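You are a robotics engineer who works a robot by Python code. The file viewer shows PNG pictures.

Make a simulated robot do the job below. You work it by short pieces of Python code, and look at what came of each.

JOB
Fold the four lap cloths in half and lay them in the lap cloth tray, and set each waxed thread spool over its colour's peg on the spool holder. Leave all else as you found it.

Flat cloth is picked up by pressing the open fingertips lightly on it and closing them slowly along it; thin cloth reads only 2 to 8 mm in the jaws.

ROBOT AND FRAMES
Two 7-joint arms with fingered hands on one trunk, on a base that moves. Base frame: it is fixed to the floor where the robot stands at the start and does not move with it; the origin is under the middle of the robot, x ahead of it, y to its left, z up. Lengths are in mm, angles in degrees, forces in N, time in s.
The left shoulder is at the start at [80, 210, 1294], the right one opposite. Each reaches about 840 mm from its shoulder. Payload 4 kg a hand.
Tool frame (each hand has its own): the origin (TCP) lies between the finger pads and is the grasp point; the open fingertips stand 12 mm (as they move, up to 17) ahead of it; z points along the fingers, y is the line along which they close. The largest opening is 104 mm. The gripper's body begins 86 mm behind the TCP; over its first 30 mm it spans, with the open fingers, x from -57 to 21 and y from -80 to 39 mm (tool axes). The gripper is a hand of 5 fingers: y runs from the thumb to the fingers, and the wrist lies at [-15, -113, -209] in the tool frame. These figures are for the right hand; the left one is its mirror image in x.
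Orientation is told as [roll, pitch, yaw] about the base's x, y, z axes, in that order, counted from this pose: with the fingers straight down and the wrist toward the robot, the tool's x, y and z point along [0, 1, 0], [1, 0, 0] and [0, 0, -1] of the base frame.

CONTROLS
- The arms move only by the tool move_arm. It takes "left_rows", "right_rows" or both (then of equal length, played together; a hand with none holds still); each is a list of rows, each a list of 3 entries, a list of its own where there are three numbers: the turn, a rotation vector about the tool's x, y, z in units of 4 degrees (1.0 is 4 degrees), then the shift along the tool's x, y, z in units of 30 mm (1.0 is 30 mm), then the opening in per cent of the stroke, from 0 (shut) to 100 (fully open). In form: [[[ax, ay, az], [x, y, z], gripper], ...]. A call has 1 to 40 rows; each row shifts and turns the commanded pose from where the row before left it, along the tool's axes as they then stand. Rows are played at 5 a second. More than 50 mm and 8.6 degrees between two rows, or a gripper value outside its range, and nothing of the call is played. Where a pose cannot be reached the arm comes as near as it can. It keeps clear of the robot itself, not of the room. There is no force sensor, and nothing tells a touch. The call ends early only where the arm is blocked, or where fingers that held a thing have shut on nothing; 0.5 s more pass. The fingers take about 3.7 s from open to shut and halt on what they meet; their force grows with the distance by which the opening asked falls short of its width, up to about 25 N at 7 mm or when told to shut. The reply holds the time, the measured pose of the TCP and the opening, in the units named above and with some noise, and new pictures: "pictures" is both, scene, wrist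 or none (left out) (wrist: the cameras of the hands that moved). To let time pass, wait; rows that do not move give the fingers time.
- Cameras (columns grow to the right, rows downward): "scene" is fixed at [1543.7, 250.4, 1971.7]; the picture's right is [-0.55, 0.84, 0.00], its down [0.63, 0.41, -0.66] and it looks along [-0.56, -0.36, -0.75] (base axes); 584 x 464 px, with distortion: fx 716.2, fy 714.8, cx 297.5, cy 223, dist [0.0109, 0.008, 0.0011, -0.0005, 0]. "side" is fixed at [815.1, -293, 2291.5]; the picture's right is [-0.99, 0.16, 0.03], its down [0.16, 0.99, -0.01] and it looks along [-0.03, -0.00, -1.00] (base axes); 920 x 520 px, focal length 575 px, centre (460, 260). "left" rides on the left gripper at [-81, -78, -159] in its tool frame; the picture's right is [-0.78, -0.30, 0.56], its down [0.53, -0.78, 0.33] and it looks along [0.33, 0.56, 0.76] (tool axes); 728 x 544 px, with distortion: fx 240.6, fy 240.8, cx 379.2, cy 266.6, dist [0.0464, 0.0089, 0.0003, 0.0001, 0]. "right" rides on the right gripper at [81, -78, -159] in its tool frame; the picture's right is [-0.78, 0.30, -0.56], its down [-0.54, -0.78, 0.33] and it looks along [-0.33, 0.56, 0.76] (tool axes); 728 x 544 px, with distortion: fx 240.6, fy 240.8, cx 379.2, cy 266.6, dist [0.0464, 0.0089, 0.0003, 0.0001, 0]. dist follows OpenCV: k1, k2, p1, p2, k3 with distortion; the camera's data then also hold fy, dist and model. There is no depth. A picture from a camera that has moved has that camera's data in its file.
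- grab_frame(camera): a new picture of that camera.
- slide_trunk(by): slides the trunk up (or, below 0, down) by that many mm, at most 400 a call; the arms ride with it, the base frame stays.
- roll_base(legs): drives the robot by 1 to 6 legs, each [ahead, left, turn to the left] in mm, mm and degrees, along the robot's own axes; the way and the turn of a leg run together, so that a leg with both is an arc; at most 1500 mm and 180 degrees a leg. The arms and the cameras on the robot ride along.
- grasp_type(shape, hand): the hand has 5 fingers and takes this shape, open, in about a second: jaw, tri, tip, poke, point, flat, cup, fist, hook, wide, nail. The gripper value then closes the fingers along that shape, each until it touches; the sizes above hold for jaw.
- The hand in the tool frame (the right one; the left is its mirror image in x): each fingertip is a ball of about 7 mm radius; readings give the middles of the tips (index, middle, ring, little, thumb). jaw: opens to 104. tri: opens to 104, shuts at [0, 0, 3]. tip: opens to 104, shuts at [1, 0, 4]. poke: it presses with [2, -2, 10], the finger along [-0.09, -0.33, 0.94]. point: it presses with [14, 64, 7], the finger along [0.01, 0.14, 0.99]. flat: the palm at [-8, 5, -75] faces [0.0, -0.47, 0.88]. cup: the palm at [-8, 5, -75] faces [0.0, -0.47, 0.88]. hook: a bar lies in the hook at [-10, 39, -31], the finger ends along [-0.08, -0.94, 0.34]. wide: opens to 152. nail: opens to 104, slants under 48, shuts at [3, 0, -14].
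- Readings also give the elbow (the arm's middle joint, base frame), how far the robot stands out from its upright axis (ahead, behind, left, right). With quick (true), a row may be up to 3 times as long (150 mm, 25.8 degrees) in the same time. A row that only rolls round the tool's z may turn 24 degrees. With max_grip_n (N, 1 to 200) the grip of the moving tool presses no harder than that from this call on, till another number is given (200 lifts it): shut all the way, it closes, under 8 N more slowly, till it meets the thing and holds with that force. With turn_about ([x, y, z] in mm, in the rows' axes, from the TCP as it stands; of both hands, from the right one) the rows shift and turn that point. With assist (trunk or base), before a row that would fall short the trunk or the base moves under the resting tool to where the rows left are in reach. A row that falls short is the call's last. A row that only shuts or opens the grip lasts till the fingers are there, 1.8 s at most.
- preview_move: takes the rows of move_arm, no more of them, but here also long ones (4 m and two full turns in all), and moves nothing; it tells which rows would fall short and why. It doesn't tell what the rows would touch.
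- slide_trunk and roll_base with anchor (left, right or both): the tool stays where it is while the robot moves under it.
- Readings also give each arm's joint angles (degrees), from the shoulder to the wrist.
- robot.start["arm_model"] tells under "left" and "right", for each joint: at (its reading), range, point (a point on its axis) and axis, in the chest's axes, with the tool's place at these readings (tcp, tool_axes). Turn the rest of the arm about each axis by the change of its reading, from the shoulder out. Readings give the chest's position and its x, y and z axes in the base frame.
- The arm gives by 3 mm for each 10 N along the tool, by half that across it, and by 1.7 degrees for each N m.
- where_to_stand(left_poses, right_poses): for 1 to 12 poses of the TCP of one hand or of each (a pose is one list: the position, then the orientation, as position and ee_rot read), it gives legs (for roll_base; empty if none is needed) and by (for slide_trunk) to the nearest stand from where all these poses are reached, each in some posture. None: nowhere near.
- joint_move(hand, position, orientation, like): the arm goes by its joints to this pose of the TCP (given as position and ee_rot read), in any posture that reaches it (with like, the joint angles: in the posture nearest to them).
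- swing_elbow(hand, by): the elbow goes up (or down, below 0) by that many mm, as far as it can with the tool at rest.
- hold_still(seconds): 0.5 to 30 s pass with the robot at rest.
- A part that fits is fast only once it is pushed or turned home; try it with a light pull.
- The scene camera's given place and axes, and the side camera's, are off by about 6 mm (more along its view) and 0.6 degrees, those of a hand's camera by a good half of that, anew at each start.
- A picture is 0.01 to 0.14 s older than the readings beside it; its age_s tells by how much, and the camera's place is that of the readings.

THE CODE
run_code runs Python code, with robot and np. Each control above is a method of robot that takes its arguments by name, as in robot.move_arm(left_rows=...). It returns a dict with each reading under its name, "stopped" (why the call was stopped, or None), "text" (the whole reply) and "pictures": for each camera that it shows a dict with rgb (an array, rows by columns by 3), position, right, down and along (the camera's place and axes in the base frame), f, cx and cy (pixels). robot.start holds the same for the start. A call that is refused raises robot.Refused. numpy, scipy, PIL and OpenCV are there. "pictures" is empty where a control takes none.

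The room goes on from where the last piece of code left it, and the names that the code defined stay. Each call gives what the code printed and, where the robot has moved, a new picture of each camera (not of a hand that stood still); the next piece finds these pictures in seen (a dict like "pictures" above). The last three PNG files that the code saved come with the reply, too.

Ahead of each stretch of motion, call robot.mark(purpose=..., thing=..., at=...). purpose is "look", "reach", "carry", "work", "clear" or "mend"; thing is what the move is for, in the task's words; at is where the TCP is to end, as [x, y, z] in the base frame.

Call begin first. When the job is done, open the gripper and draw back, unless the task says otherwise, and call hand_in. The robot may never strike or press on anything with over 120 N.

Request:
begin()

```text
The code runs in /workdir/runs/start0.
clock: 0.0
left_position: [424.6, -54.6, 1037.9]
left_ee_rot: [0.1, 0.0, 0.1]
left_opening: 103.7
left_shape: jaw
left_fingertips: [[-5.7, 57.9, 3.7], [10.8, 59.4, 3.8], [27.4, 60.1, -0.2], [43.0, 57.2, -19.5], [0.0, -59.3, 2.1]]
left_joint angles: [-71.0, 34.3, 30.6, 103.2, -40.0, -97.7, 22.1]
left_elbow: [121.0, 60.0, 1036.0]
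right_position: [262.3, -378.4, 1006.0]
right_ee_rot: [0.0, 0.1, 0.0]
right_opening: 103.7
right_shape: jaw
right_fingertips: [[6.6, 57.6, 3.3], [-11.3, 59.2, 4.0], [-28.5, 59.2, 0.0], [-42.9, 56.5, -19.3], [0.3, -58.4, 1.5]]
right_joint angles: [42.7, 2.8, 27.5, 131.7, 37.1, -114.7, -48.6]
right_elbow: [84.0, -201.0, 993.0]
trunk travel left (down, up): [-669.0, 171.0]
robot x, y, heading: [2.4, -0.4, -0.3]
stands out: [500.0, 270.0, 300.0, 440.0]
chest position: [1.8, -1.4, 1293.4]
chest axes: [[1.0, 0.0, -0.0014], [0.0, 1.0, 0.0011], [0.0014, -0.0011, 1.0]]
at 0 s; pictures: scene, right, left, side
```

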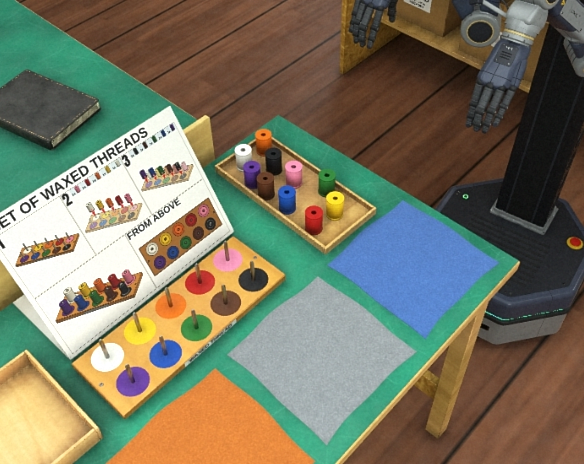

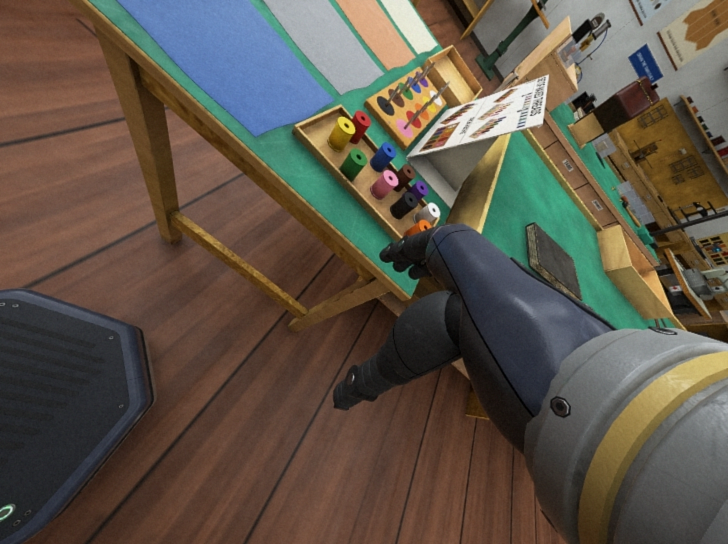

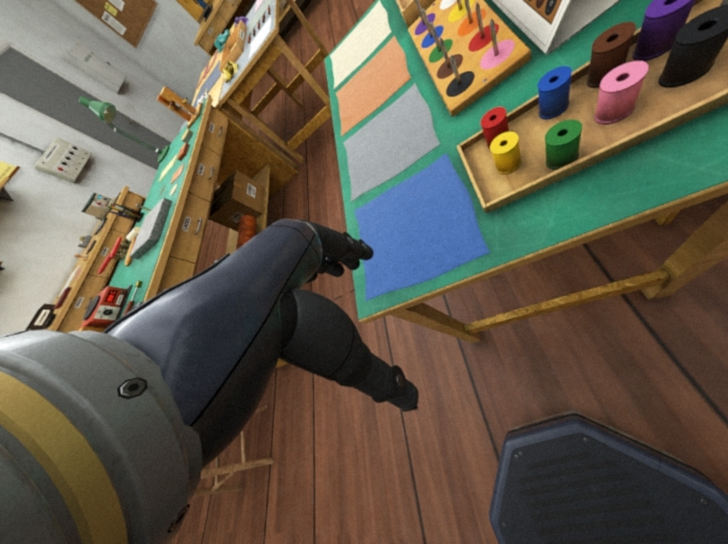

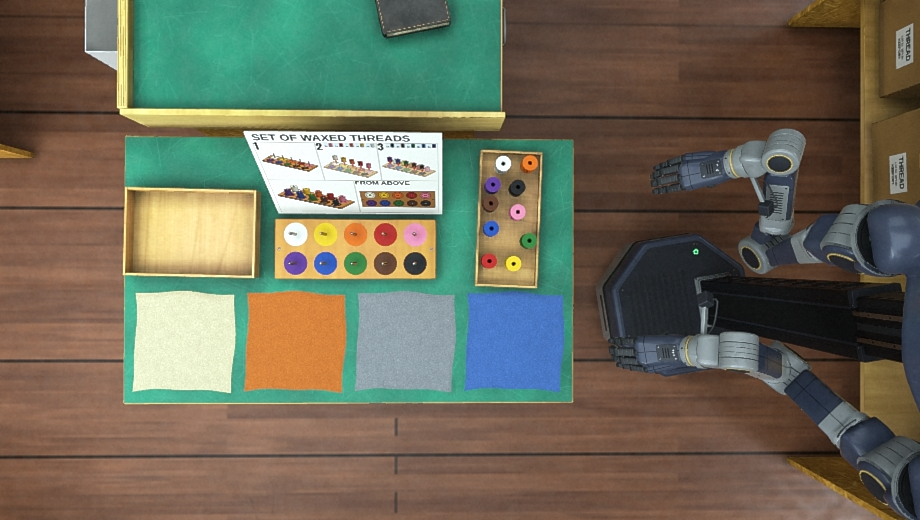

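```python
import numpy as np, cv2
from PIL import Image
s=robot.start
print(s.keys())
for k,v in s['pictures'].items():
    print(k,{a:(b if a!='rgb' else b.shape) for a,b in v.items()})
print(s['arm_model'])
def save(img,name,box=None,k=1):
    if box is not None:
        img=img[box[1]:box[3],box[0]:box[2]]
    img=cv2.resize(img,None,fx=k,fy=k,interpolation=cv2.INTER_CUBIC)
    Image.fromarray(img).save(name)
P=s['pictures']
save(P['side']['rgb'],'a.png',(110,110,590,420),3)
save(P['scene']['rgb'],'b.png',None,2.5)
save(P['scene']['rgb'],'c.png',(0,100,300,430),4.5)
```

```text
dict_keys(['stopped', 'text', 'clock', 'left_position', 'left_ee_rot', 'left_opening', 'left_shape', 'left_fingertips', 'left_joint angles', 'left_elbow', 'right_position', 'right_ee_rot', 'right_opening', 'right_shape', 'right_fingertips', 'right_joint angles', 'right_elbow', 'trunk travel left (down, up)', 'robot x, y, heading', 'stands out', 'chest position', 'chest axes', 'pictures', 'arm_model'])
scene {'position': array([1543.7,  250.4, 1971.7]), 'right': array([-0.5459,  0.8379,  0.    ]), 'down': array([ 0.6268,  0.4084, -0.6636]), 'along': array([-0.556 , -0.3622, -0.7481]), 'f': 716.2, 'cx': 297.5, 'cy': 223.0, 'fy': 714.8, 'dist': array([ 0.0109,  0.008 ,  0.0011, -0.0005,  0.    ]), 'model': 'radial', 'age_s': 0.115, 'rgb': (464, 584, 3)}
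right {'position': array([ 183.9, -297.4, 1165.1]), 'right': array([ 0.2994, -0.7766,  0.5543]), 'down': array([-0.7766, -0.5358, -0.3312]), 'along': array([ 0.5542, -0.3314, -0.7636]), 'f': 240.6, 'cx': 379.2, 'cy': 266.6, 'fy': 240.8, 'dist': array([0.0464, 0.0089, 0.0003, 0.0001, 0.    ]), 'model': 'radial', 'age_s': 0.107, 'rgb': (544, 728, 3)}
left {'position': array([ 346.7, -136.5, 1195.8]), 'right': array([-0.2948, -0.7758, -0.5578]), 'down': array([-0.7791,  0.5332, -0.3296]), 'along': array([ 0.5532,  0.3375, -0.7617]), 'f': 240.6, 'cx': 379.2, 'cy': 266.6, 'fy': 240.8, 'dist': array([0.0464, 0.0089, 0.0003, 0.0001, 0.    ]), 'model': 'radial', 'age_s': 0.099, 'rgb': (544, 728, 3)}
side {'position': array([ 815.1, -293. , 2291.5]), 'right': array([-0.9861,  0.1641,  0.0266]), 'down': array([ 0.1639,  0.9864, -0.0084]), 'along': array([-0.0276, -0.0039, -0.9996]), 'f': 574.8, 'cx': 460.0, 'cy': 260.0, 'age_s': 0.121, 'rgb': (520, 920, 3)}
{'left': {'at': [-71.03, 34.26, 30.62, 103.17, -40.02, -97.72, 22.14], 'range': [[-107.0, 107.0], [-66.0, 124.0], [-147.0, 147.0], [2.0, 147.0], [-164.0, 164.0], [-115.0, 115.0], [-172.0, 172.0]], 'point': [[78.1, 211.5, 70.0], [78.2, 211.4, 0.0], [94.7, 163.4, -74.3], [119.2, 61.6, -257.4], [174.9, 38.6, -180.1], [307.8, -37.3, -45.2], [350.0, -37.3, -101.0]], 'axis': [[-0.0014, 0.0011, 1.0], [-0.9457, -0.325, -0.001], [-0.1841, 0.5333, 0.8256], [-0.6775, -0.6774, 0.2865], [-0.6515, 0.3718, -0.6613], [-0.2992, -0.927, -0.2264], [-0.6034, 0.0, 0.7974]], 'slides': [False, False, False, False, False, False, False], 'tcp': [421.7, -52.4, -254.1], 'tool_axes': [[-0.0015, 1.0, -0.0012], [1.0, 0.0015, 0.002], [0.002, -0.0011, -1.0]]}, 'right': {'at': [42.71, 2.77, 27.51, 131.65, 37.12, -114.73, -48.6], 'range': [[-107.0, 107.0], [-66.0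, 124.0], [-147.0, 147.0], [2.0, 147.0], [-164.0, 164.0], [-115.0, 115.0], [-172.0, 172.0]], 'point': [[78.1, -208.5, 70.4], [78.2, -208.6, 0.4], [81.5, -211.6, -89.4], [82.5, -199.9, -300.1], [99.3, -252.2, -218.8], [145.8, -390.9, -76.7], [188.0, -391.0, -132.5]], 'axis': [[0.0014, -0.0011, -1.0], [-0.6783, -0.7348, -0.0002], [0.037, -0.0339, -0.9987], [-0.9406, -0.3388, -0.0233], [0.2276, -0.68, 0.697], [-0.5979, -0.6625, -0.4511], [0.6028, -0.0007, -0.7979]], 'slides': [False, False, False, False, False, False, False], 'tcp': [259.5, -376.2, -285.8], 'tool_axes': [[-0.0008, 1.0, -0.0015], [1.0, 0.0008, 0.0012], [0.0012, -0.0015, -1.0]]}}
at 0 s; pictures: a.png, b.png, c.png
```

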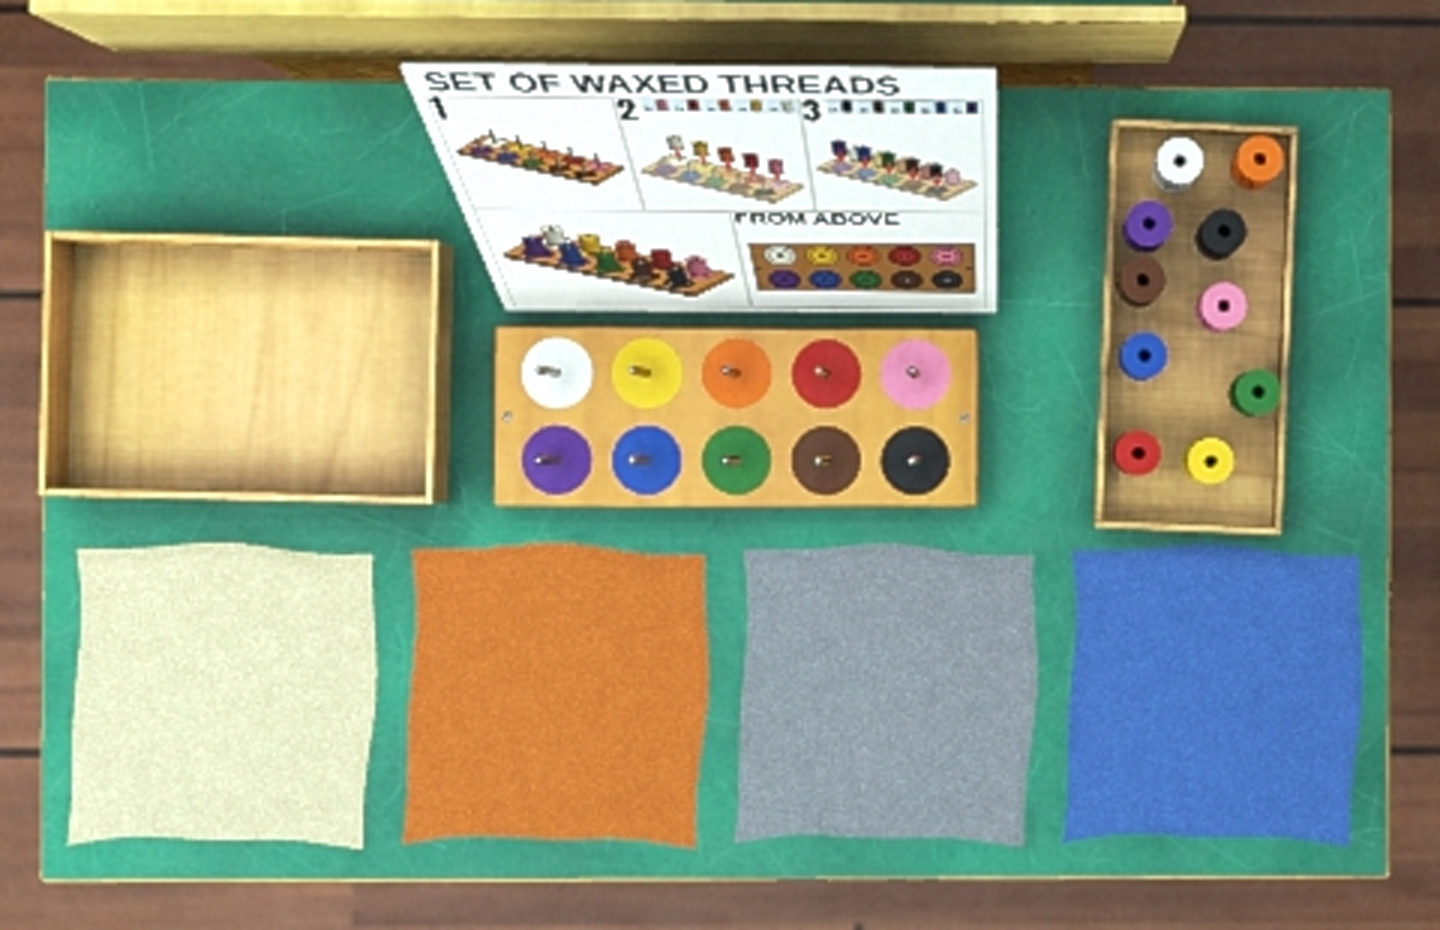

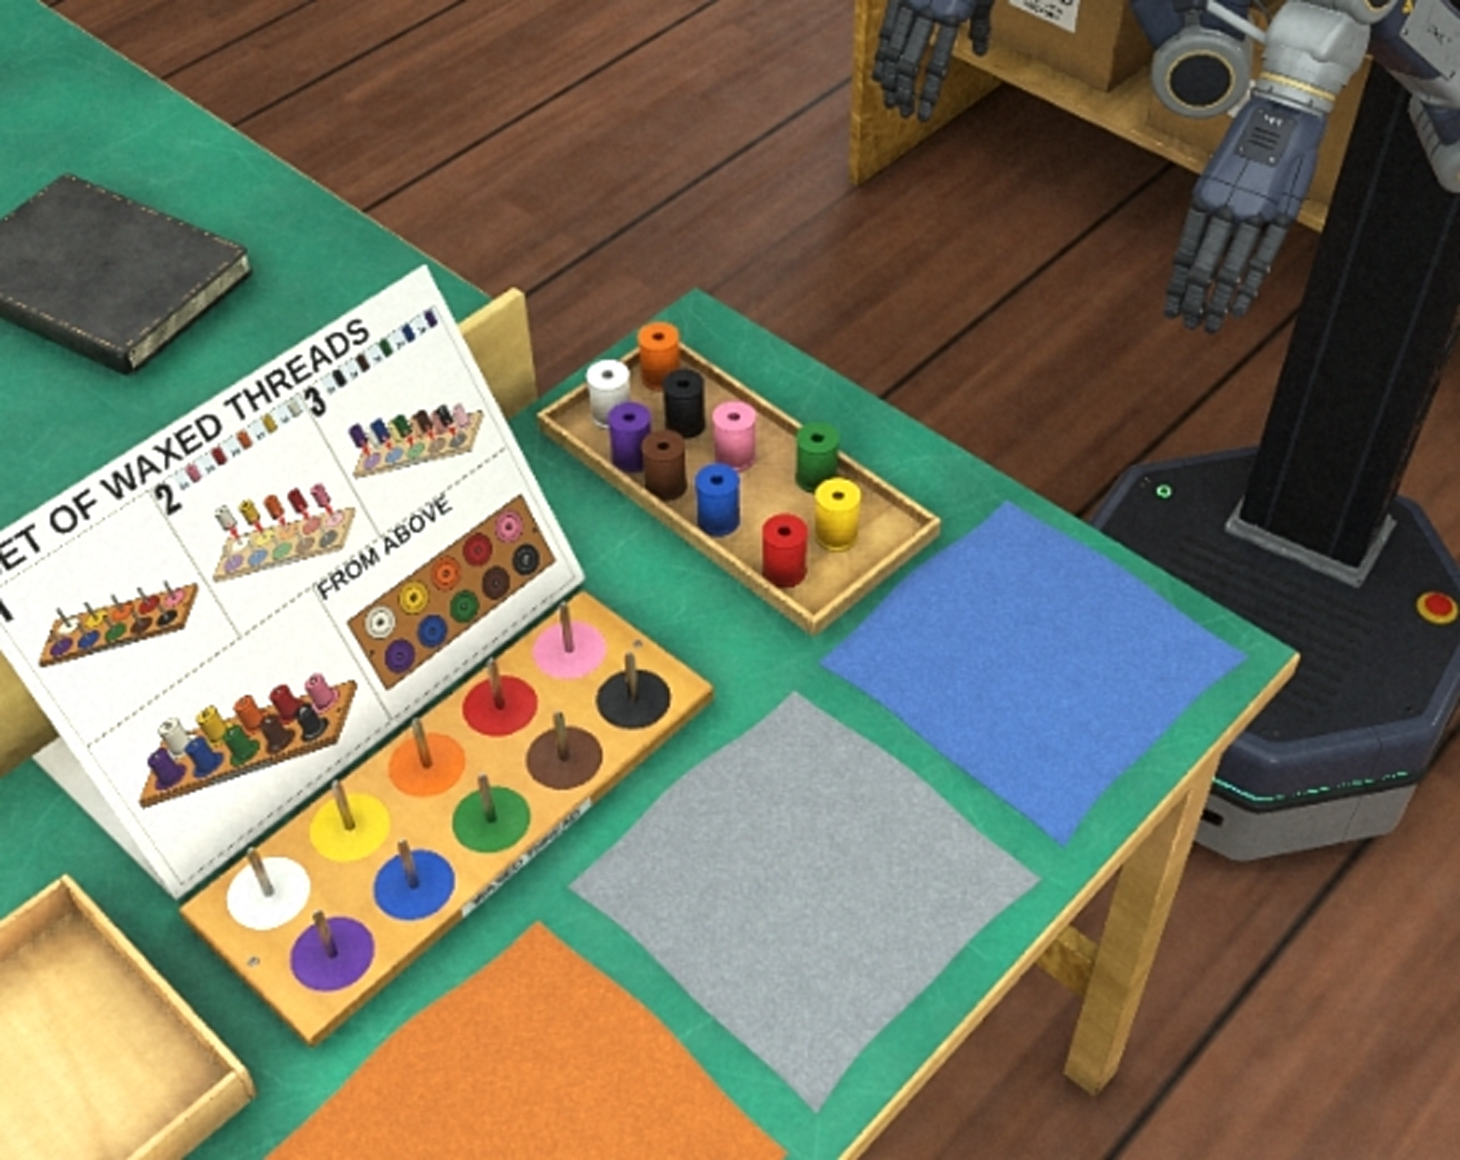

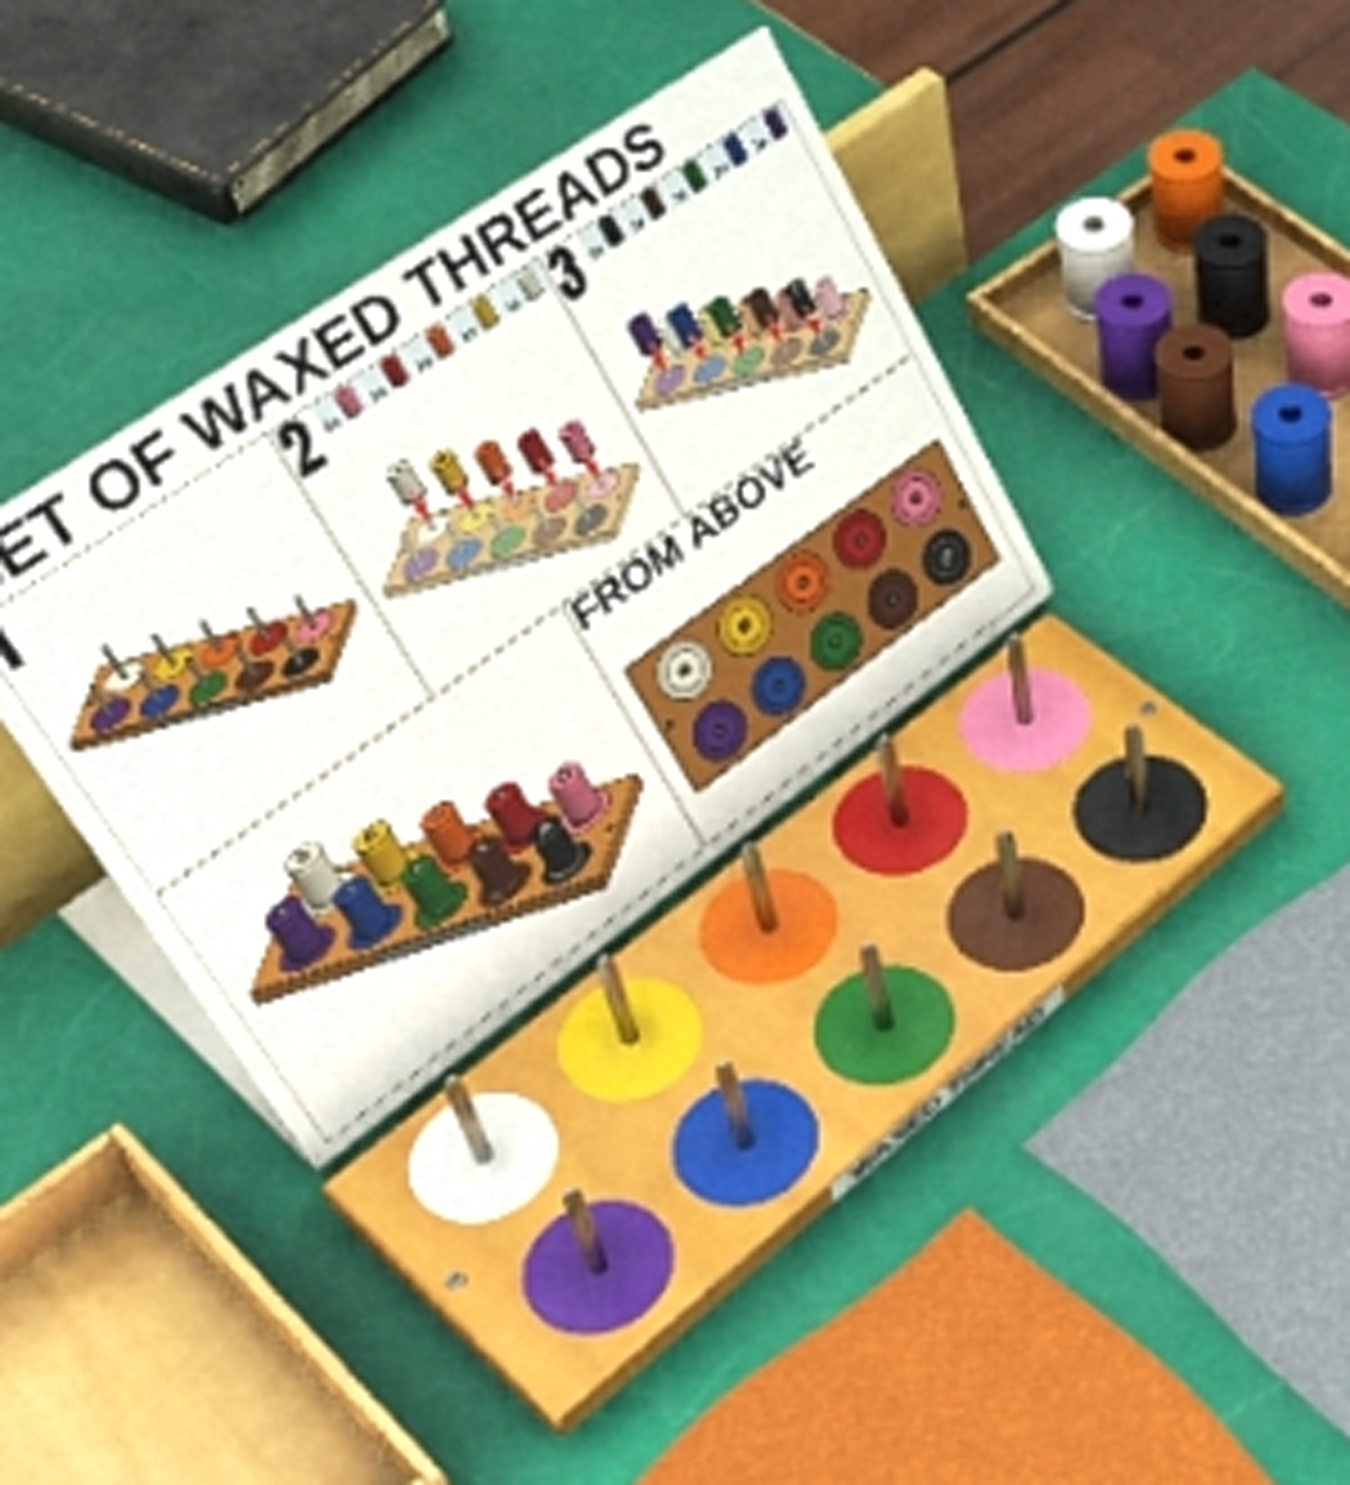

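```python
import time
def avg(cam,n=8):
    ims=[];
    for i in range(n):
        r=robot.grab_frame(camera=cam)
        p=r['pictures'][cam] if 'pictures' in r else r
        ims.append(p['rgb'].astype(np.float32))
    q=dict(p); q['rgb']=np.clip(np.mean(ims,0)+.5,0,255).astype(np.uint8); q['f32']=np.mean(ims,0)
    return q
t=time.time()
C0={c:avg(c) for c in ['scene','side','left','right']}
print(time.time()-t)
for c in C0: print(c,C0[c]['position'],C0[c]['along'])
save(C0['left']['rgb'],'a.png',(320,0,728,330),3.5)
save(C0['right']['rgb'],'b.png',(220,0,560,300),4)
save(C0['side']['rgb'],'c.png',(260,130,560,300),5)
```

```text
11.993646621704102
scene [1543.7  250.4 1971.7] [-0.556  -0.3622 -0.7481]
side [ 815.1 -293.  2291.5] [-0.0276 -0.0039 -0.9996]
left [ 346.7 -136.5 1195.8] [ 0.5532  0.3375 -0.7617]
right [ 183.9 -297.4 1165.1] [ 0.5542 -0.3314 -0.7636]
at 0 s; pictures: a.png, b.png, c.png
```

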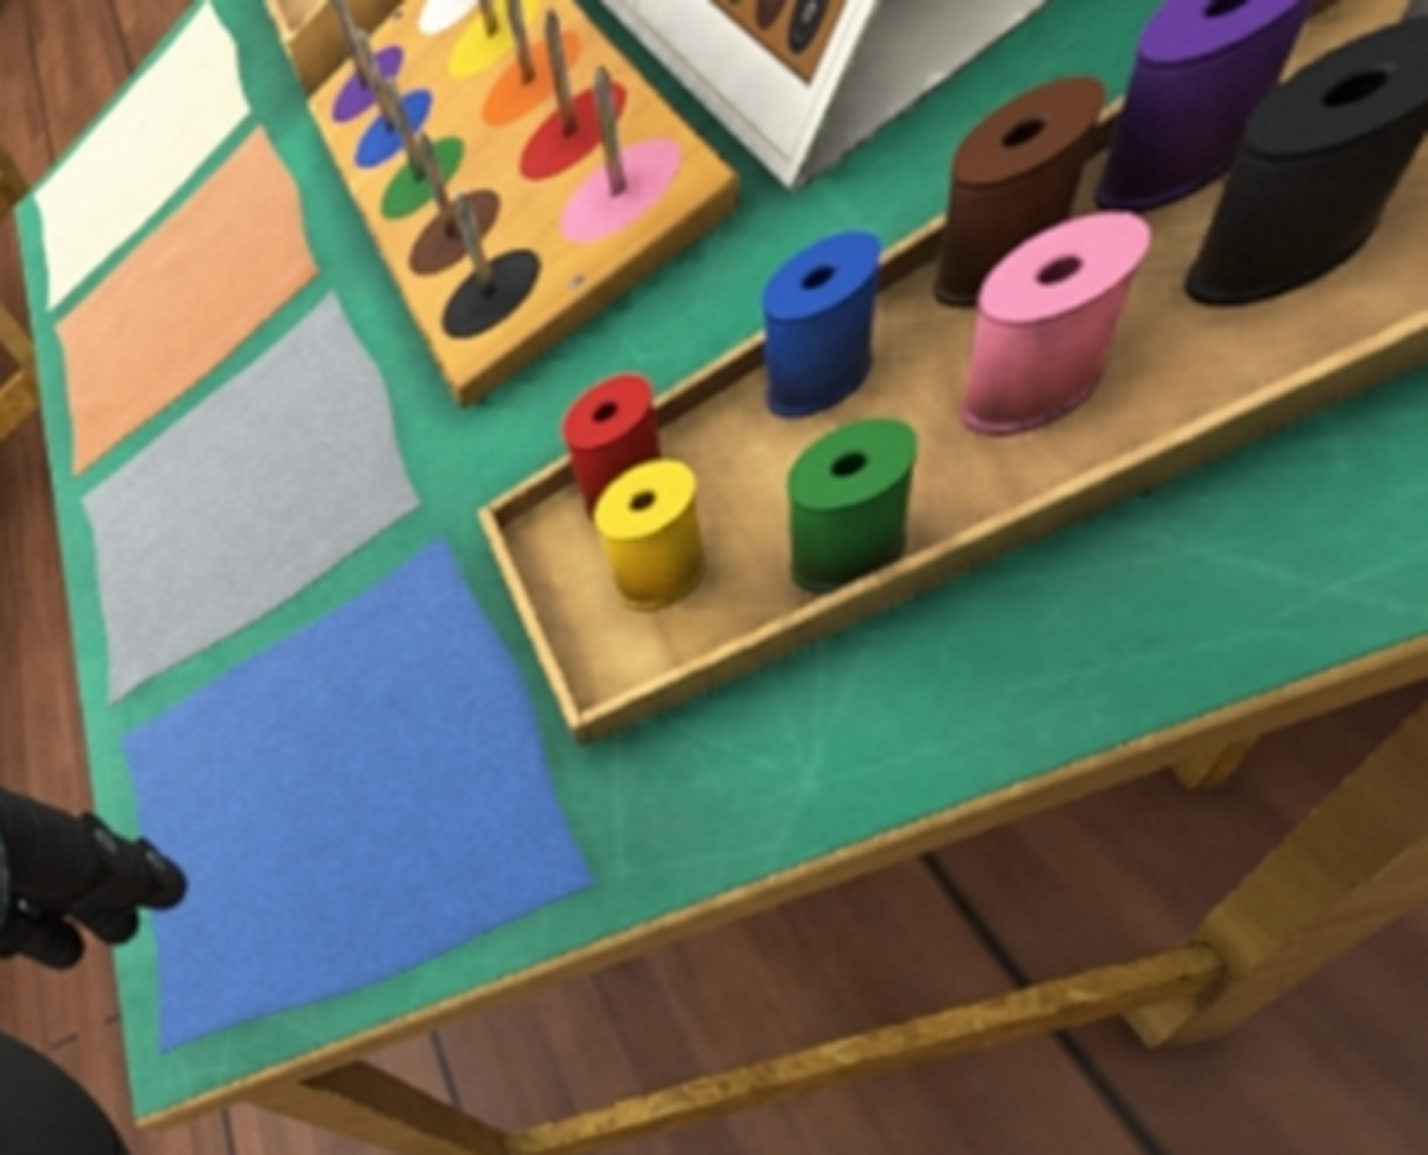

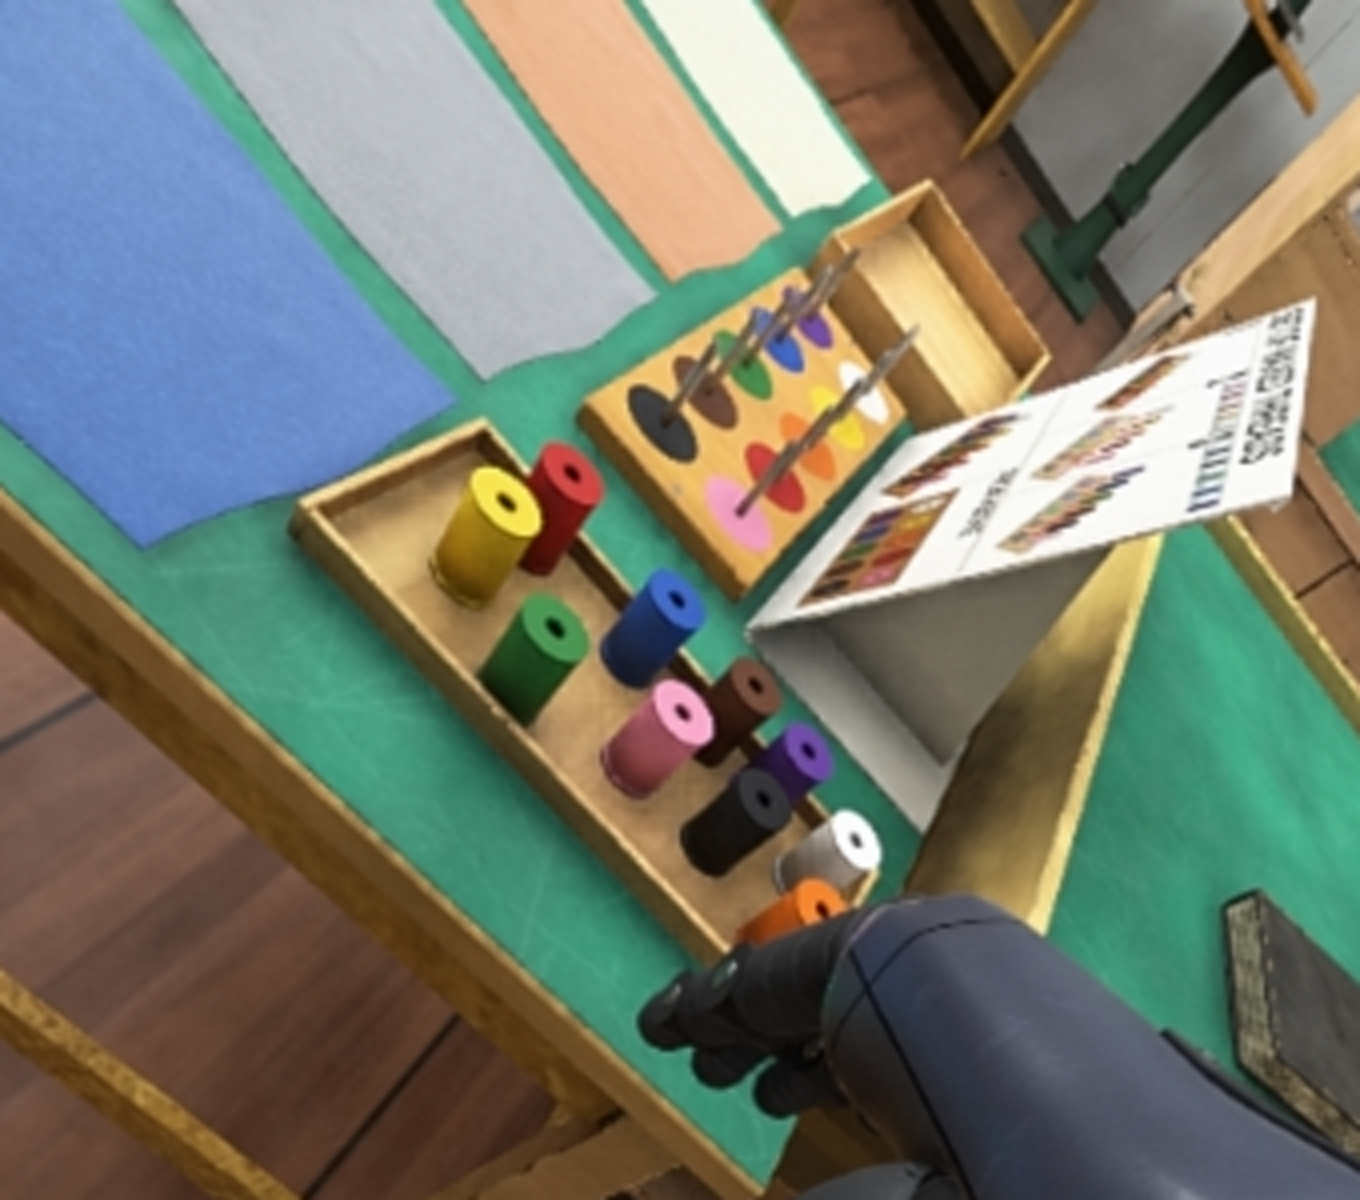

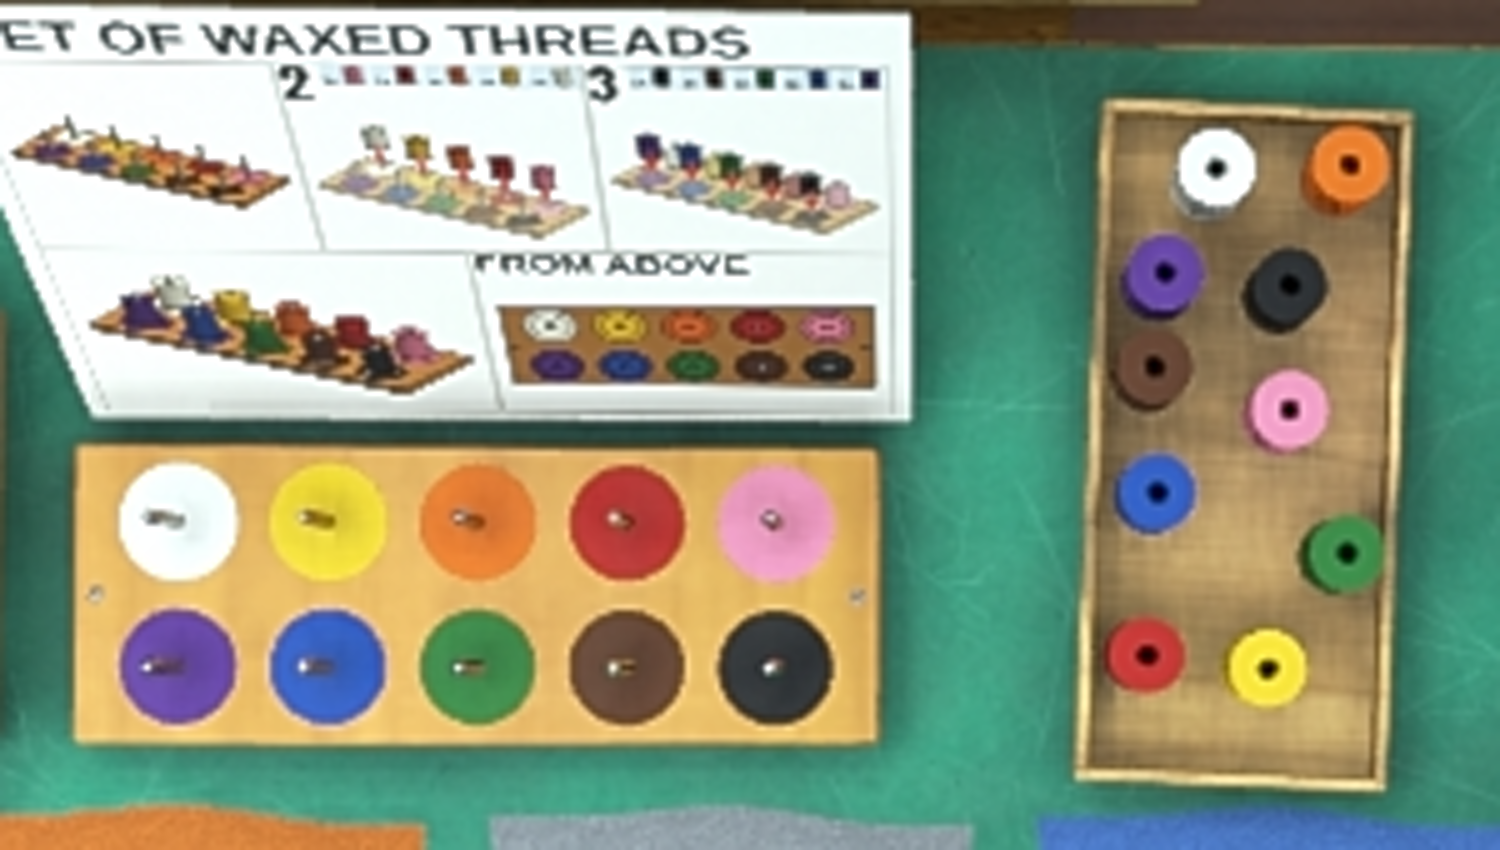

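```python
from scipy.optimize import least_squares
from scipy.spatial.transform import Rotation as Rot
def camR(c): 
    R=np.array([c['right'],c['down'],c['along']],float)
    u,_,vt=np.linalg.svd(R); return u@vt
def proj(c,X,R=None,pos=None):
    R=camR(c) if R is None else R; pos=c['position'] if pos is None else pos
    X=np.atleast_2d(X).astype(float); q=(X-pos)@R.T
    x=q[:,0]/q[:,2]; y=q[:,1]/q[:,2]
    d=c.get('dist',None)
    if d is not None:
        r2=x*x+y*y; k=1+d[0]*r2+d[1]*r2*r2+d[4]*r2**3
        x,y=x*k+2*d[2]*x*y+d[3]*(r2+2*x*x), y*k+d[2]*(r2+2*y*y)+2*d[3]*x*y
    return np.c_[c['f']*x+c['cx'],c.get('fy',c['f'])*y+c['cy']]
def ray(c,uv):
    uv=np.atleast_2d(uv).astype(float)
    K=np.array([[c['f'],0,c['cx']],[0,c.get('fy',c['f']),c['cy']],[0,0,1]])
    d=np.array(c.get('dist',np.zeros(5)),float)
    n=cv2.undistortPointsIter(uv.reshape(-1,1,2),K,d,None,None,(cv2.TERM_CRITERIA_COUNT|cv2.TERM_CRITERIA_EPS,60,1e-9)).reshape(-1,2)
    v=np.c_[n,np.ones(len(n))]@camR(c)
    return v/np.linalg.norm(v,axis=1)[:,None]
def onz(c,uv,z):
    v=ray(c,uv); t=(z-c['position'][2])/v[:,2]
    return c['position']+v*t[:,None]
def tri(obs):
    A=np.zeros((3,3));b=np.zeros(3)
    for c,uv in obs:
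        v=ray(c,uv)[0]; M=np.eye(3)-np.outer(v,v); A+=M; b+=M@c['position']
    return np.linalg.solve(A,b)
def px(X,Y,k,x0,y0): return np.array([x0+(X+.5)/k-.5,y0+(Y+.5)/k-.5])
OB={}  # (view,name)->uv
def add(view,pre,k,x0,y0,d):
    for n,(X,Y) in d.items(): OB[(view,pre+n)]=px(X,Y,k,x0,y0)
add('side','s_',5,260,130,dict(white=(1216,168),orange=(1350,164),purple=(1165,272),black=(1290,284),brown=(1155,367),pink=(1290,409),blue=(1158,492),green=(1346,552),red=(1147,654),yellow=(1268,668)))
add('scene','s_',2.5,0,0,dict(orange=(659,336),white=(608,374),black=(683,383),purple=(629,417),pink=(734,417),brown=(663,445),green=(817,438),blue=(717,479),yellow=(838,495),red=(785,531)))
add('left','s_',3.5,320,0,dict(red=(605,411),yellow=(643,500),green=(848,463),blue=(817,277),pink=(1059,270),brown=(1024,132),black=(1354,88)))
add('right','s_',4,220,0,dict(red=(571,471),yellow=(507,502),green=(555,628),blue=(677,599),pink=(682,712),brown=(755,685),purple=(809,751),black=(764,800),white=(856,841),orange=(822,909)))
add('side','d_',5,260,130,dict(white=(179,521),yellow=(328,521),orange=(477,522),red=(627,522),pink=(776,522),purple=(177,666),blue=(327,666),green=(477,667),brown=(626,667),black=(776,667)))
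add('scene','d_',4.5,0,100,dict(white=(483,1156),yellow=(629,1038),orange=(768,925),red=(900,820),pink=(1025,718),purple=(598,1266),blue=(745,1142),green=(884,1023),brown=(1016,913),black=(1140,806)))
add('left','d_',3.5,320,0,dict(black=(491,292),brown=(455,231),green=(421,178),blue=(393,128),purple=(367,84),pink=(620,190),red=(572,130),orange=(530,79)))
add('right','d_',4,220,0,dict(black=(663,423),brown=(705,391),pink=(738,513),red=(775,478)))
add('scene','p_',4.5,0,100,dict(white=(452,1079),yellow=(603,959),orange=(749,846),red=(885,737),pink=(1014,638),purple=(572,1193),blue=(724,1066),green=(868,947),brown=(1006,834),black=(1133,730)))
add('side','p_',5,260,130,dict(white=(150,517),yellow=(306,517),orange=(461,517),red=(616,518),pink=(770,518),purple=(149,666),blue=(305,666),green=(461,667),brown=(615,667),black=(771,667)))
add('left','p_',3.5,320,0,dict(pink=(602,70),red=(553,13),black=(463,198)))
# cloth corners: B back / F front, R toward robot start / L away
add('side','c_',3,110,110,dict(bBR=(1359,556),bBL=(1074,550),bFR=(1350,847),bFL=(1063,843),gBR=(1033,555),gBL=(745,549),gFR=(1024,847),gFL=(735,843),oBR=(704,555),oBL=(412,549),oFR=(695,849),oFL=(402,845),wBR=(372,555),wBL=(77,549),wFR=(363,850),wFL=(67,846),tFR=(1390,880),tBR=(1391,88),tFL=(41,882),tBL=(46,76)))
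add('scene','c_',2.5,0,0,dict(bBR=(1007,501),bBL=(820,663),bFR=(1247,657),bFL=(1062,846),gBR=(795,690),gBL=(568,887),gFR=(1040,879),gFL=(818,1112),oBR=(539,922),tFR=(1299,656),tBR=(697,287)))
add('left','c_',3.5,320,0,dict(bBR=(594,883),bBL=(444,538),bFR=(162,1052),bFL=(122,738),gBR=(420,503),gBL=(334,292),gFR=(110,704),gFL=(82,497),oBR=(319,271),oBL=(262,126),oFR=(76,476),oFL=(55,324),wBR=(250,111),wFR=(51,309),wFL=(35,199),tFR=(137,1122)))
add('right','c_',4,220,0,dict(bBR=(144,549),bBL=(456,404),gBR=(485,380),gBL=(657,296),oBR=(675,283),oBL=(782,230),wBR=(794,218),wBL=(872,181)))
# sheet, trays
add('side','x_',3,110,110,dict(shTR=(997,69),shTL=(401,63),shBR=(996,312),shBL=(506,309),stFR=(1281,532),stFL=(1095,527),stBL=(1112,120),stBR=(1299,127),ctBR=(438,241),ctFR=(432,503),ctFL=(39,495),ctBL=(46,231),hFR=(976,505),hFL=(496,505),hBL=(496,327),hBR=(976,329)))
add('scene','x_',2.5,0,0,dict(shTR=(426,265),shBR=(584,578),shBL=(178,893),stFR=(941,520),stFL=(815,620),stBL=(538,413),ctBR=(66,876),ctFR=(252,1076),hFR=(713,687),hFL=(312,1036),hBL=(181,907)))
add('left','x_',3.5,320,0,dict(stFR=(578,726),stFL=(479,511),hFR=(460,390),hBR=(738,177),shBR=(790,181)))
add('right','x_',4,220,0,dict(stFR=(296,502),stFL=(484,419),shTL=(1315,298),shTR=(1291,497),ctFL=(931,180),ctBL=(1051,357),ctFR=(833,235)))
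names=sorted({n for v,n in OB if sum((w,n) in OB for w in C0)>=2})
X0={n:tri([(C0[v],OB[(v,n)]) for v in C0 if (v,n) in OB]) for n in names}
views=list(C0)
sig={'scene':(4,.4),'side':(4,.4),'left':(2,.25),'right':(2,.25)}
def adj(c,p):
    q=dict(c); R=camR(c)@Rot.from_rotvec(np.radians(p[3:6])).as_matrix().T
    q['right'],q['down'],q['along']=R; q['position']=c['position']+p[:3]; return q
def res(x):
    r=[];Xs=x[24:].reshape(-1,3)
    for i,v in enumerate(views):
        p=x[6*i:6*i+6]; c=adj(C0[v],p)
        idx=[j for j,n in enumerate(names) if (v,n) in OB]
        uv=np.array([OB[(v,names[j])] for j in idx]); w=np.array([1/.3 if names[j][0] in 'sd' else 1/.6 for j in idx])
        r+=list(((proj(c,Xs[idx])-uv)*w[:,None]).ravel())
        r+=list(p[:3]/sig[v][0])+list(p[3:]/sig[v][1])
    return np.array(r)
x0=np.r_[np.zeros(24),np.array([X0[n] for n in names]).ravel()]
sol=least_squares(res,x0,loss='soft_l1')
np.set_printoptions(precision=2,suppress=True,linewidth=160)
print(sol.x[:24].reshape(4,6), np.sqrt(np.mean(sol.fun**2)))
X={n:sol.x[24+3*j:27+3*j] for j,n in enumerate(names)}
CA={v:adj(C0[v],sol.x[6*i:6*i+6]) for i,v in enumerate(views)}
for n in names: print(n,X[n],X0[n])
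```

```text
[[ 0.99 -2.3   0.08  0.02 -1.07  0.14]
 [ 0.52  4.15 -0.21  0.28 -0.09  0.09]
 [-0.36 -0.03 -2.02  0.18  0.3   0.01]
 [-0.01 -0.19  2.12 -0.08 -0.22 -0.01]] 0.4727501176412557
c_bBL [ 770.95 -198.91  800.64] [ 758.02 -201.23  812.82]
c_bBR [ 528.22 -154.1   801.26] [ 518.03 -157.09  818.45]
c_bFL [820.6   46.99 801.59] [809.72  41.69 818.23]
c_bFR [576.58  93.15 802.09] [569.13  86.11 823.01]
c_gBL [1050.94 -245.98  801.3 ] [1036.67 -248.    810.38]
c_gBR [ 806.62 -200.99  802.47] [ 793.53 -203.28  814.2 ]
c_gFL [1099.24    1.48  803.09] [1086.09   -3.68  817.53]
c_gFR [855.66  45.7  803.29] [844.26  40.12 819.66]
c_oBL [1331.21 -292.81  798.87] [1328.92 -296.97  800.14]
c_oBR [1086.09 -247.56  801.19] [1071.86 -249.88  810.39]
c_oFL [1378.47  -45.77  803.96] [1371.89  -54.07  813.47]
c_oFR [1133.85   -0.62  803.08] [1129.09   -8.98  811.44]
c_tBR [ 431.85 -551.66  794.66] [ 430.56 -545.88  832.37]
c_tFR [547.98 127.57 796.94] [540.81 120.04 818.21]
c_wBL [1610.11 -340.15  799.54] [1611.08 -346.57  791.63]
c_wBR [1364.81 -294.19  800.82] [1362.43 -298.6   802.33]
c_wFL [1659.94  -90.81  797.99] [1650.2   -98.75  809.73]
c_wFR [1411.69  -47.65  803.85] [1404.97  -56.28  813.09]
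d_black [ 892.64 -298.54  818.73] [ 879.2  -299.46  828.92]
d_blue [1117.96 -335.92  818.09] [1104.24 -336.65  833.6 ]
d_brown [ 967.92 -310.8   818.48] [ 954.18 -311.7   827.74]
d_green [1042.71 -323.13  818.42] [1029.58 -323.86  834.44]
d_orange [1030.74 -396.31  817.91] [1017.73 -396.07  834.42]
d_pink [ 880.47 -371.36  818.13] [ 867.31 -371.34  828.64]
d_purple [1192.87 -348.32  818.  ] [1178.59 -348.98  833.23]
d_red [ 955.73 -383.95  817.95] [ 942.23 -383.93  827.64]
d_white [1180.43 -421.62  817.31] [1165.61 -423.28  833.72]
d_yellow [1105.73 -409.24  817.44] [1091.71 -410.64  835.56]
p_black [ 892.46 -298.81  874.24] [ 880.64 -299.4   889.72]
p_blue [1116.99 -336.26  874.83] [1103.5  -338.55  890.99]
p_brown [ 967.14 -310.59  875.59] [ 955.47 -312.52  895.17]
p_green [1042.07 -323.54  874.97] [1029.35 -325.56  892.79]
p_orange [1030.04 -396.14  876.23] [1017.27 -397.36  894.75]
p_pink [ 880.61 -371.39  876.3 ] [ 869.14 -370.9   892.15]
p_purple [1191.97 -348.6   874.42] [1177.79 -351.14  888.94]
p_red [ 954.6  -384.24  876.02] [ 942.66 -383.79  891.47]
p_white [1179.94 -421.11  876.52] [1165.49 -422.81  891.55]
p_yellow [1105.17 -408.97  876.47] [1091.43 -410.37  893.16]
s_black [ 605.91 -445.8   856.93] [ 595.38 -443.7   870.13]
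s_blue [ 688.43 -353.51  857.55] [ 676.53 -353.31  869.8 ]
s_brown [ 679.32 -416.16  857.35] [ 668.03 -414.67  869.39]
s_green [ 599.98 -308.65  857.18] [ 588.83 -308.59  870.76]
s_orange [ 566.45 -500.    857.38] [ 553.72 -498.9   870.3 ]
s_pink [ 616.28 -384.21  856.97] [ 605.45 -382.84  869.94]
s_purple [ 666.91 -461.84  857.09] [ 653.15 -461.98  867.77]
s_red [ 706.94 -273.64  858.01] [ 694.69 -274.7   869.64]
s_white [ 632.67 -509.61  856.92] [ 619.45 -508.87  868.38]
s_yellow [ 648.24 -257.91  857.61] [ 636.45 -258.98  870.42]
x_ctBL [1572.45 -603.41  837.62] [1574.66 -610.64  829.42]
x_ctBR [1255.87 -544.38  835.13] [1240.31 -545.43  850.14]
x_ctFL [1613.06 -388.28  838.06] [1614.35 -394.93  830.25]
x_ctFR [1296.34 -326.23  833.29] [1280.96 -330.83  836.69]
x_hBL [1224.31 -467.07  817.2 ] [1209.17 -468.74  832.94]
x_hBR [ 823.59 -400.56  815.5 ] [ 823.03 -406.66  821.59]
x_hFL [1248.35 -317.81  817.62] [1233.52 -320.98  832.08]
x_hFR [ 847.5  -252.82  815.06] [ 835.81 -253.8   832.7 ]
x_shBL [1215.25 -481.56  810.52] [1200.1  -483.03  826.72]
x_shBR [ 805.03 -413.56  806.69] [ 793.94 -411.84  825.43]
x_shTL [1192.09 -631.71 1063.76] [1192.84 -637.88 1058.06]
x_shTR [ 777.6  -562.34 1063.58] [ 765.76 -563.12 1068.85]
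x_stBL [ 679.73 -557.53  821.46] [ 672.28 -553.9   851.63]
x_stFL [ 749.18 -217.77  819.92] [ 736.7  -219.67  832.01]
x_stFR [ 593.78 -186.33  819.29] [ 582.57 -188.67  833.85]
at 0 s; pictures: none, as the robot has not moved
```

```python
cols=['pink','red','orange','yellow','white','black','brown','green','blue','purple']
d=(X['d_white']-X['d_pink']+X['d_purple']-X['d_black'])[:2]; TH=np.arctan2(d[1],d[0]); print(np.degrees(TH),np.linalg.norm(d)/8)
U=np.array([np.cos(TH),np.sin(TH),0]); V=np.array([np.sin(TH),-np.cos(TH),0]); Z=np.array([0,0,1.])
O=np.array([548,127.6,0])
def T(p): p=np.asarray(p,float)-O; return np.stack([p@U,p@V,p[...,2]],-1)
def W(u,v,z): return O+u*U+v*V+z*Z
for n in names: print(n,T(X[n]).round(1))
print('robot',T([0,0,0]))
save(C0['left']['rgb'],'a.png',(0,0,420,380),3.3)
save(C0['right']['rgb'],'b.png',(0,0,480,544),2.5)
save(C0['side']['rgb'],'c.png',(460,0,920,520),2.5)
```

```text
-9.462595198911686 76.05883306635563
c_bBL [273.6 285.4 800.6]
c_bBR [ 26.8 281.1 801.3]
c_bFL [282.1  34.7 801.6]
c_bFR [ 33.9  29.3 802.1]
c_gBL [557.5 285.8 801.3]
c_gBR [309.1 281.6 802.5]
c_gFL [564.5  33.8 803.1]
c_gFR [316.9  30.2 803.3]
c_oBL [841.7 285.9 798.9]
c_oBR [592.4 281.6 801.2]
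c_oFL [847.7  34.5 804. ]
c_oFR [599.   30.2 803.1]
c_tBR [ -2.9 689.1 794.7]
c_tFR [ -0.    0.  796.9]
c_wBL [1124.6  286.8  799.5]
c_wBR [875.  281.8 800.8]
c_wFL [1132.7   32.6  798. ]
c_wFR [880.8  30.9 803.9]
d_black [410.  363.7 818.7]
d_blue [638.4 363.5 818.1]
d_brown [486.3 363.4 818.5]
d_green [562.1 363.3 818.4]
d_orange [562.3 437.4 817.9]
d_pink [410.  437.5 818.1]
d_purple [714.3 363.4 818. ]
d_red [486.3 437.6 818. ]
d_white [714.1 437.8 817.3]
d_yellow [638.4 437.8 817.4]
p_black [409.9 364.  874.2]
p_blue [637.5 364.  874.8]
p_brown [485.5 363.3 875.6]
p_green [561.5 363.8 875. ]
p_orange [561.6 437.4 876.2]
p_pink [410.1 437.5 876.3]
p_purple [713.5 363.9 874.4]
p_red [485.2 438.  876. ]
p_white [713.5 437.3 876.5]
p_yellow [637.8 437.7 876.5]
s_black [151.4 556.1 856.9]
s_blue [217.6 451.5 857.6]
s_brown [218.9 514.8 857.3]
s_green [123.  421.8 857.2]
s_orange [121.4 616.  857.4]
s_pink [151.5 493.6 857. ]
s_purple [214.2 561.9 857.1]
s_red [222.7 369.6 858. ]
s_white [188.3 614.6 856.9]
s_yellow [162.3 363.8 857.6]
x_ctBL [1130.7  552.6  837.6]
x_ctBR [808.7 546.5 835.1]
x_ctFL [1135.4  333.8  838.1]
x_ctFR [812.8 324.6 833.3]
x_hBL [764.9 475.4 817.2]
x_hBR [358.7 475.7 815.5]
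x_hFL [764.  324.2 817.6]
x_hFR [358.  326.  815.1]
x_shBL [758.3 491.2 810.5]
x_shBR [342.5 491.5 806.7]
x_shTL [ 760.2  643.1 1063.8]
x_shTR [ 339.9  642.8 1063.6]
x_stBL [242.6 654.1 821.5]
x_stFL [255.2 307.6 819.9]
x_stFR [ 96.8 302.1 819.3]
robot [-519.57  215.96    0.  ]
at 0 s; pictures: a.png, b.png, c.png
```

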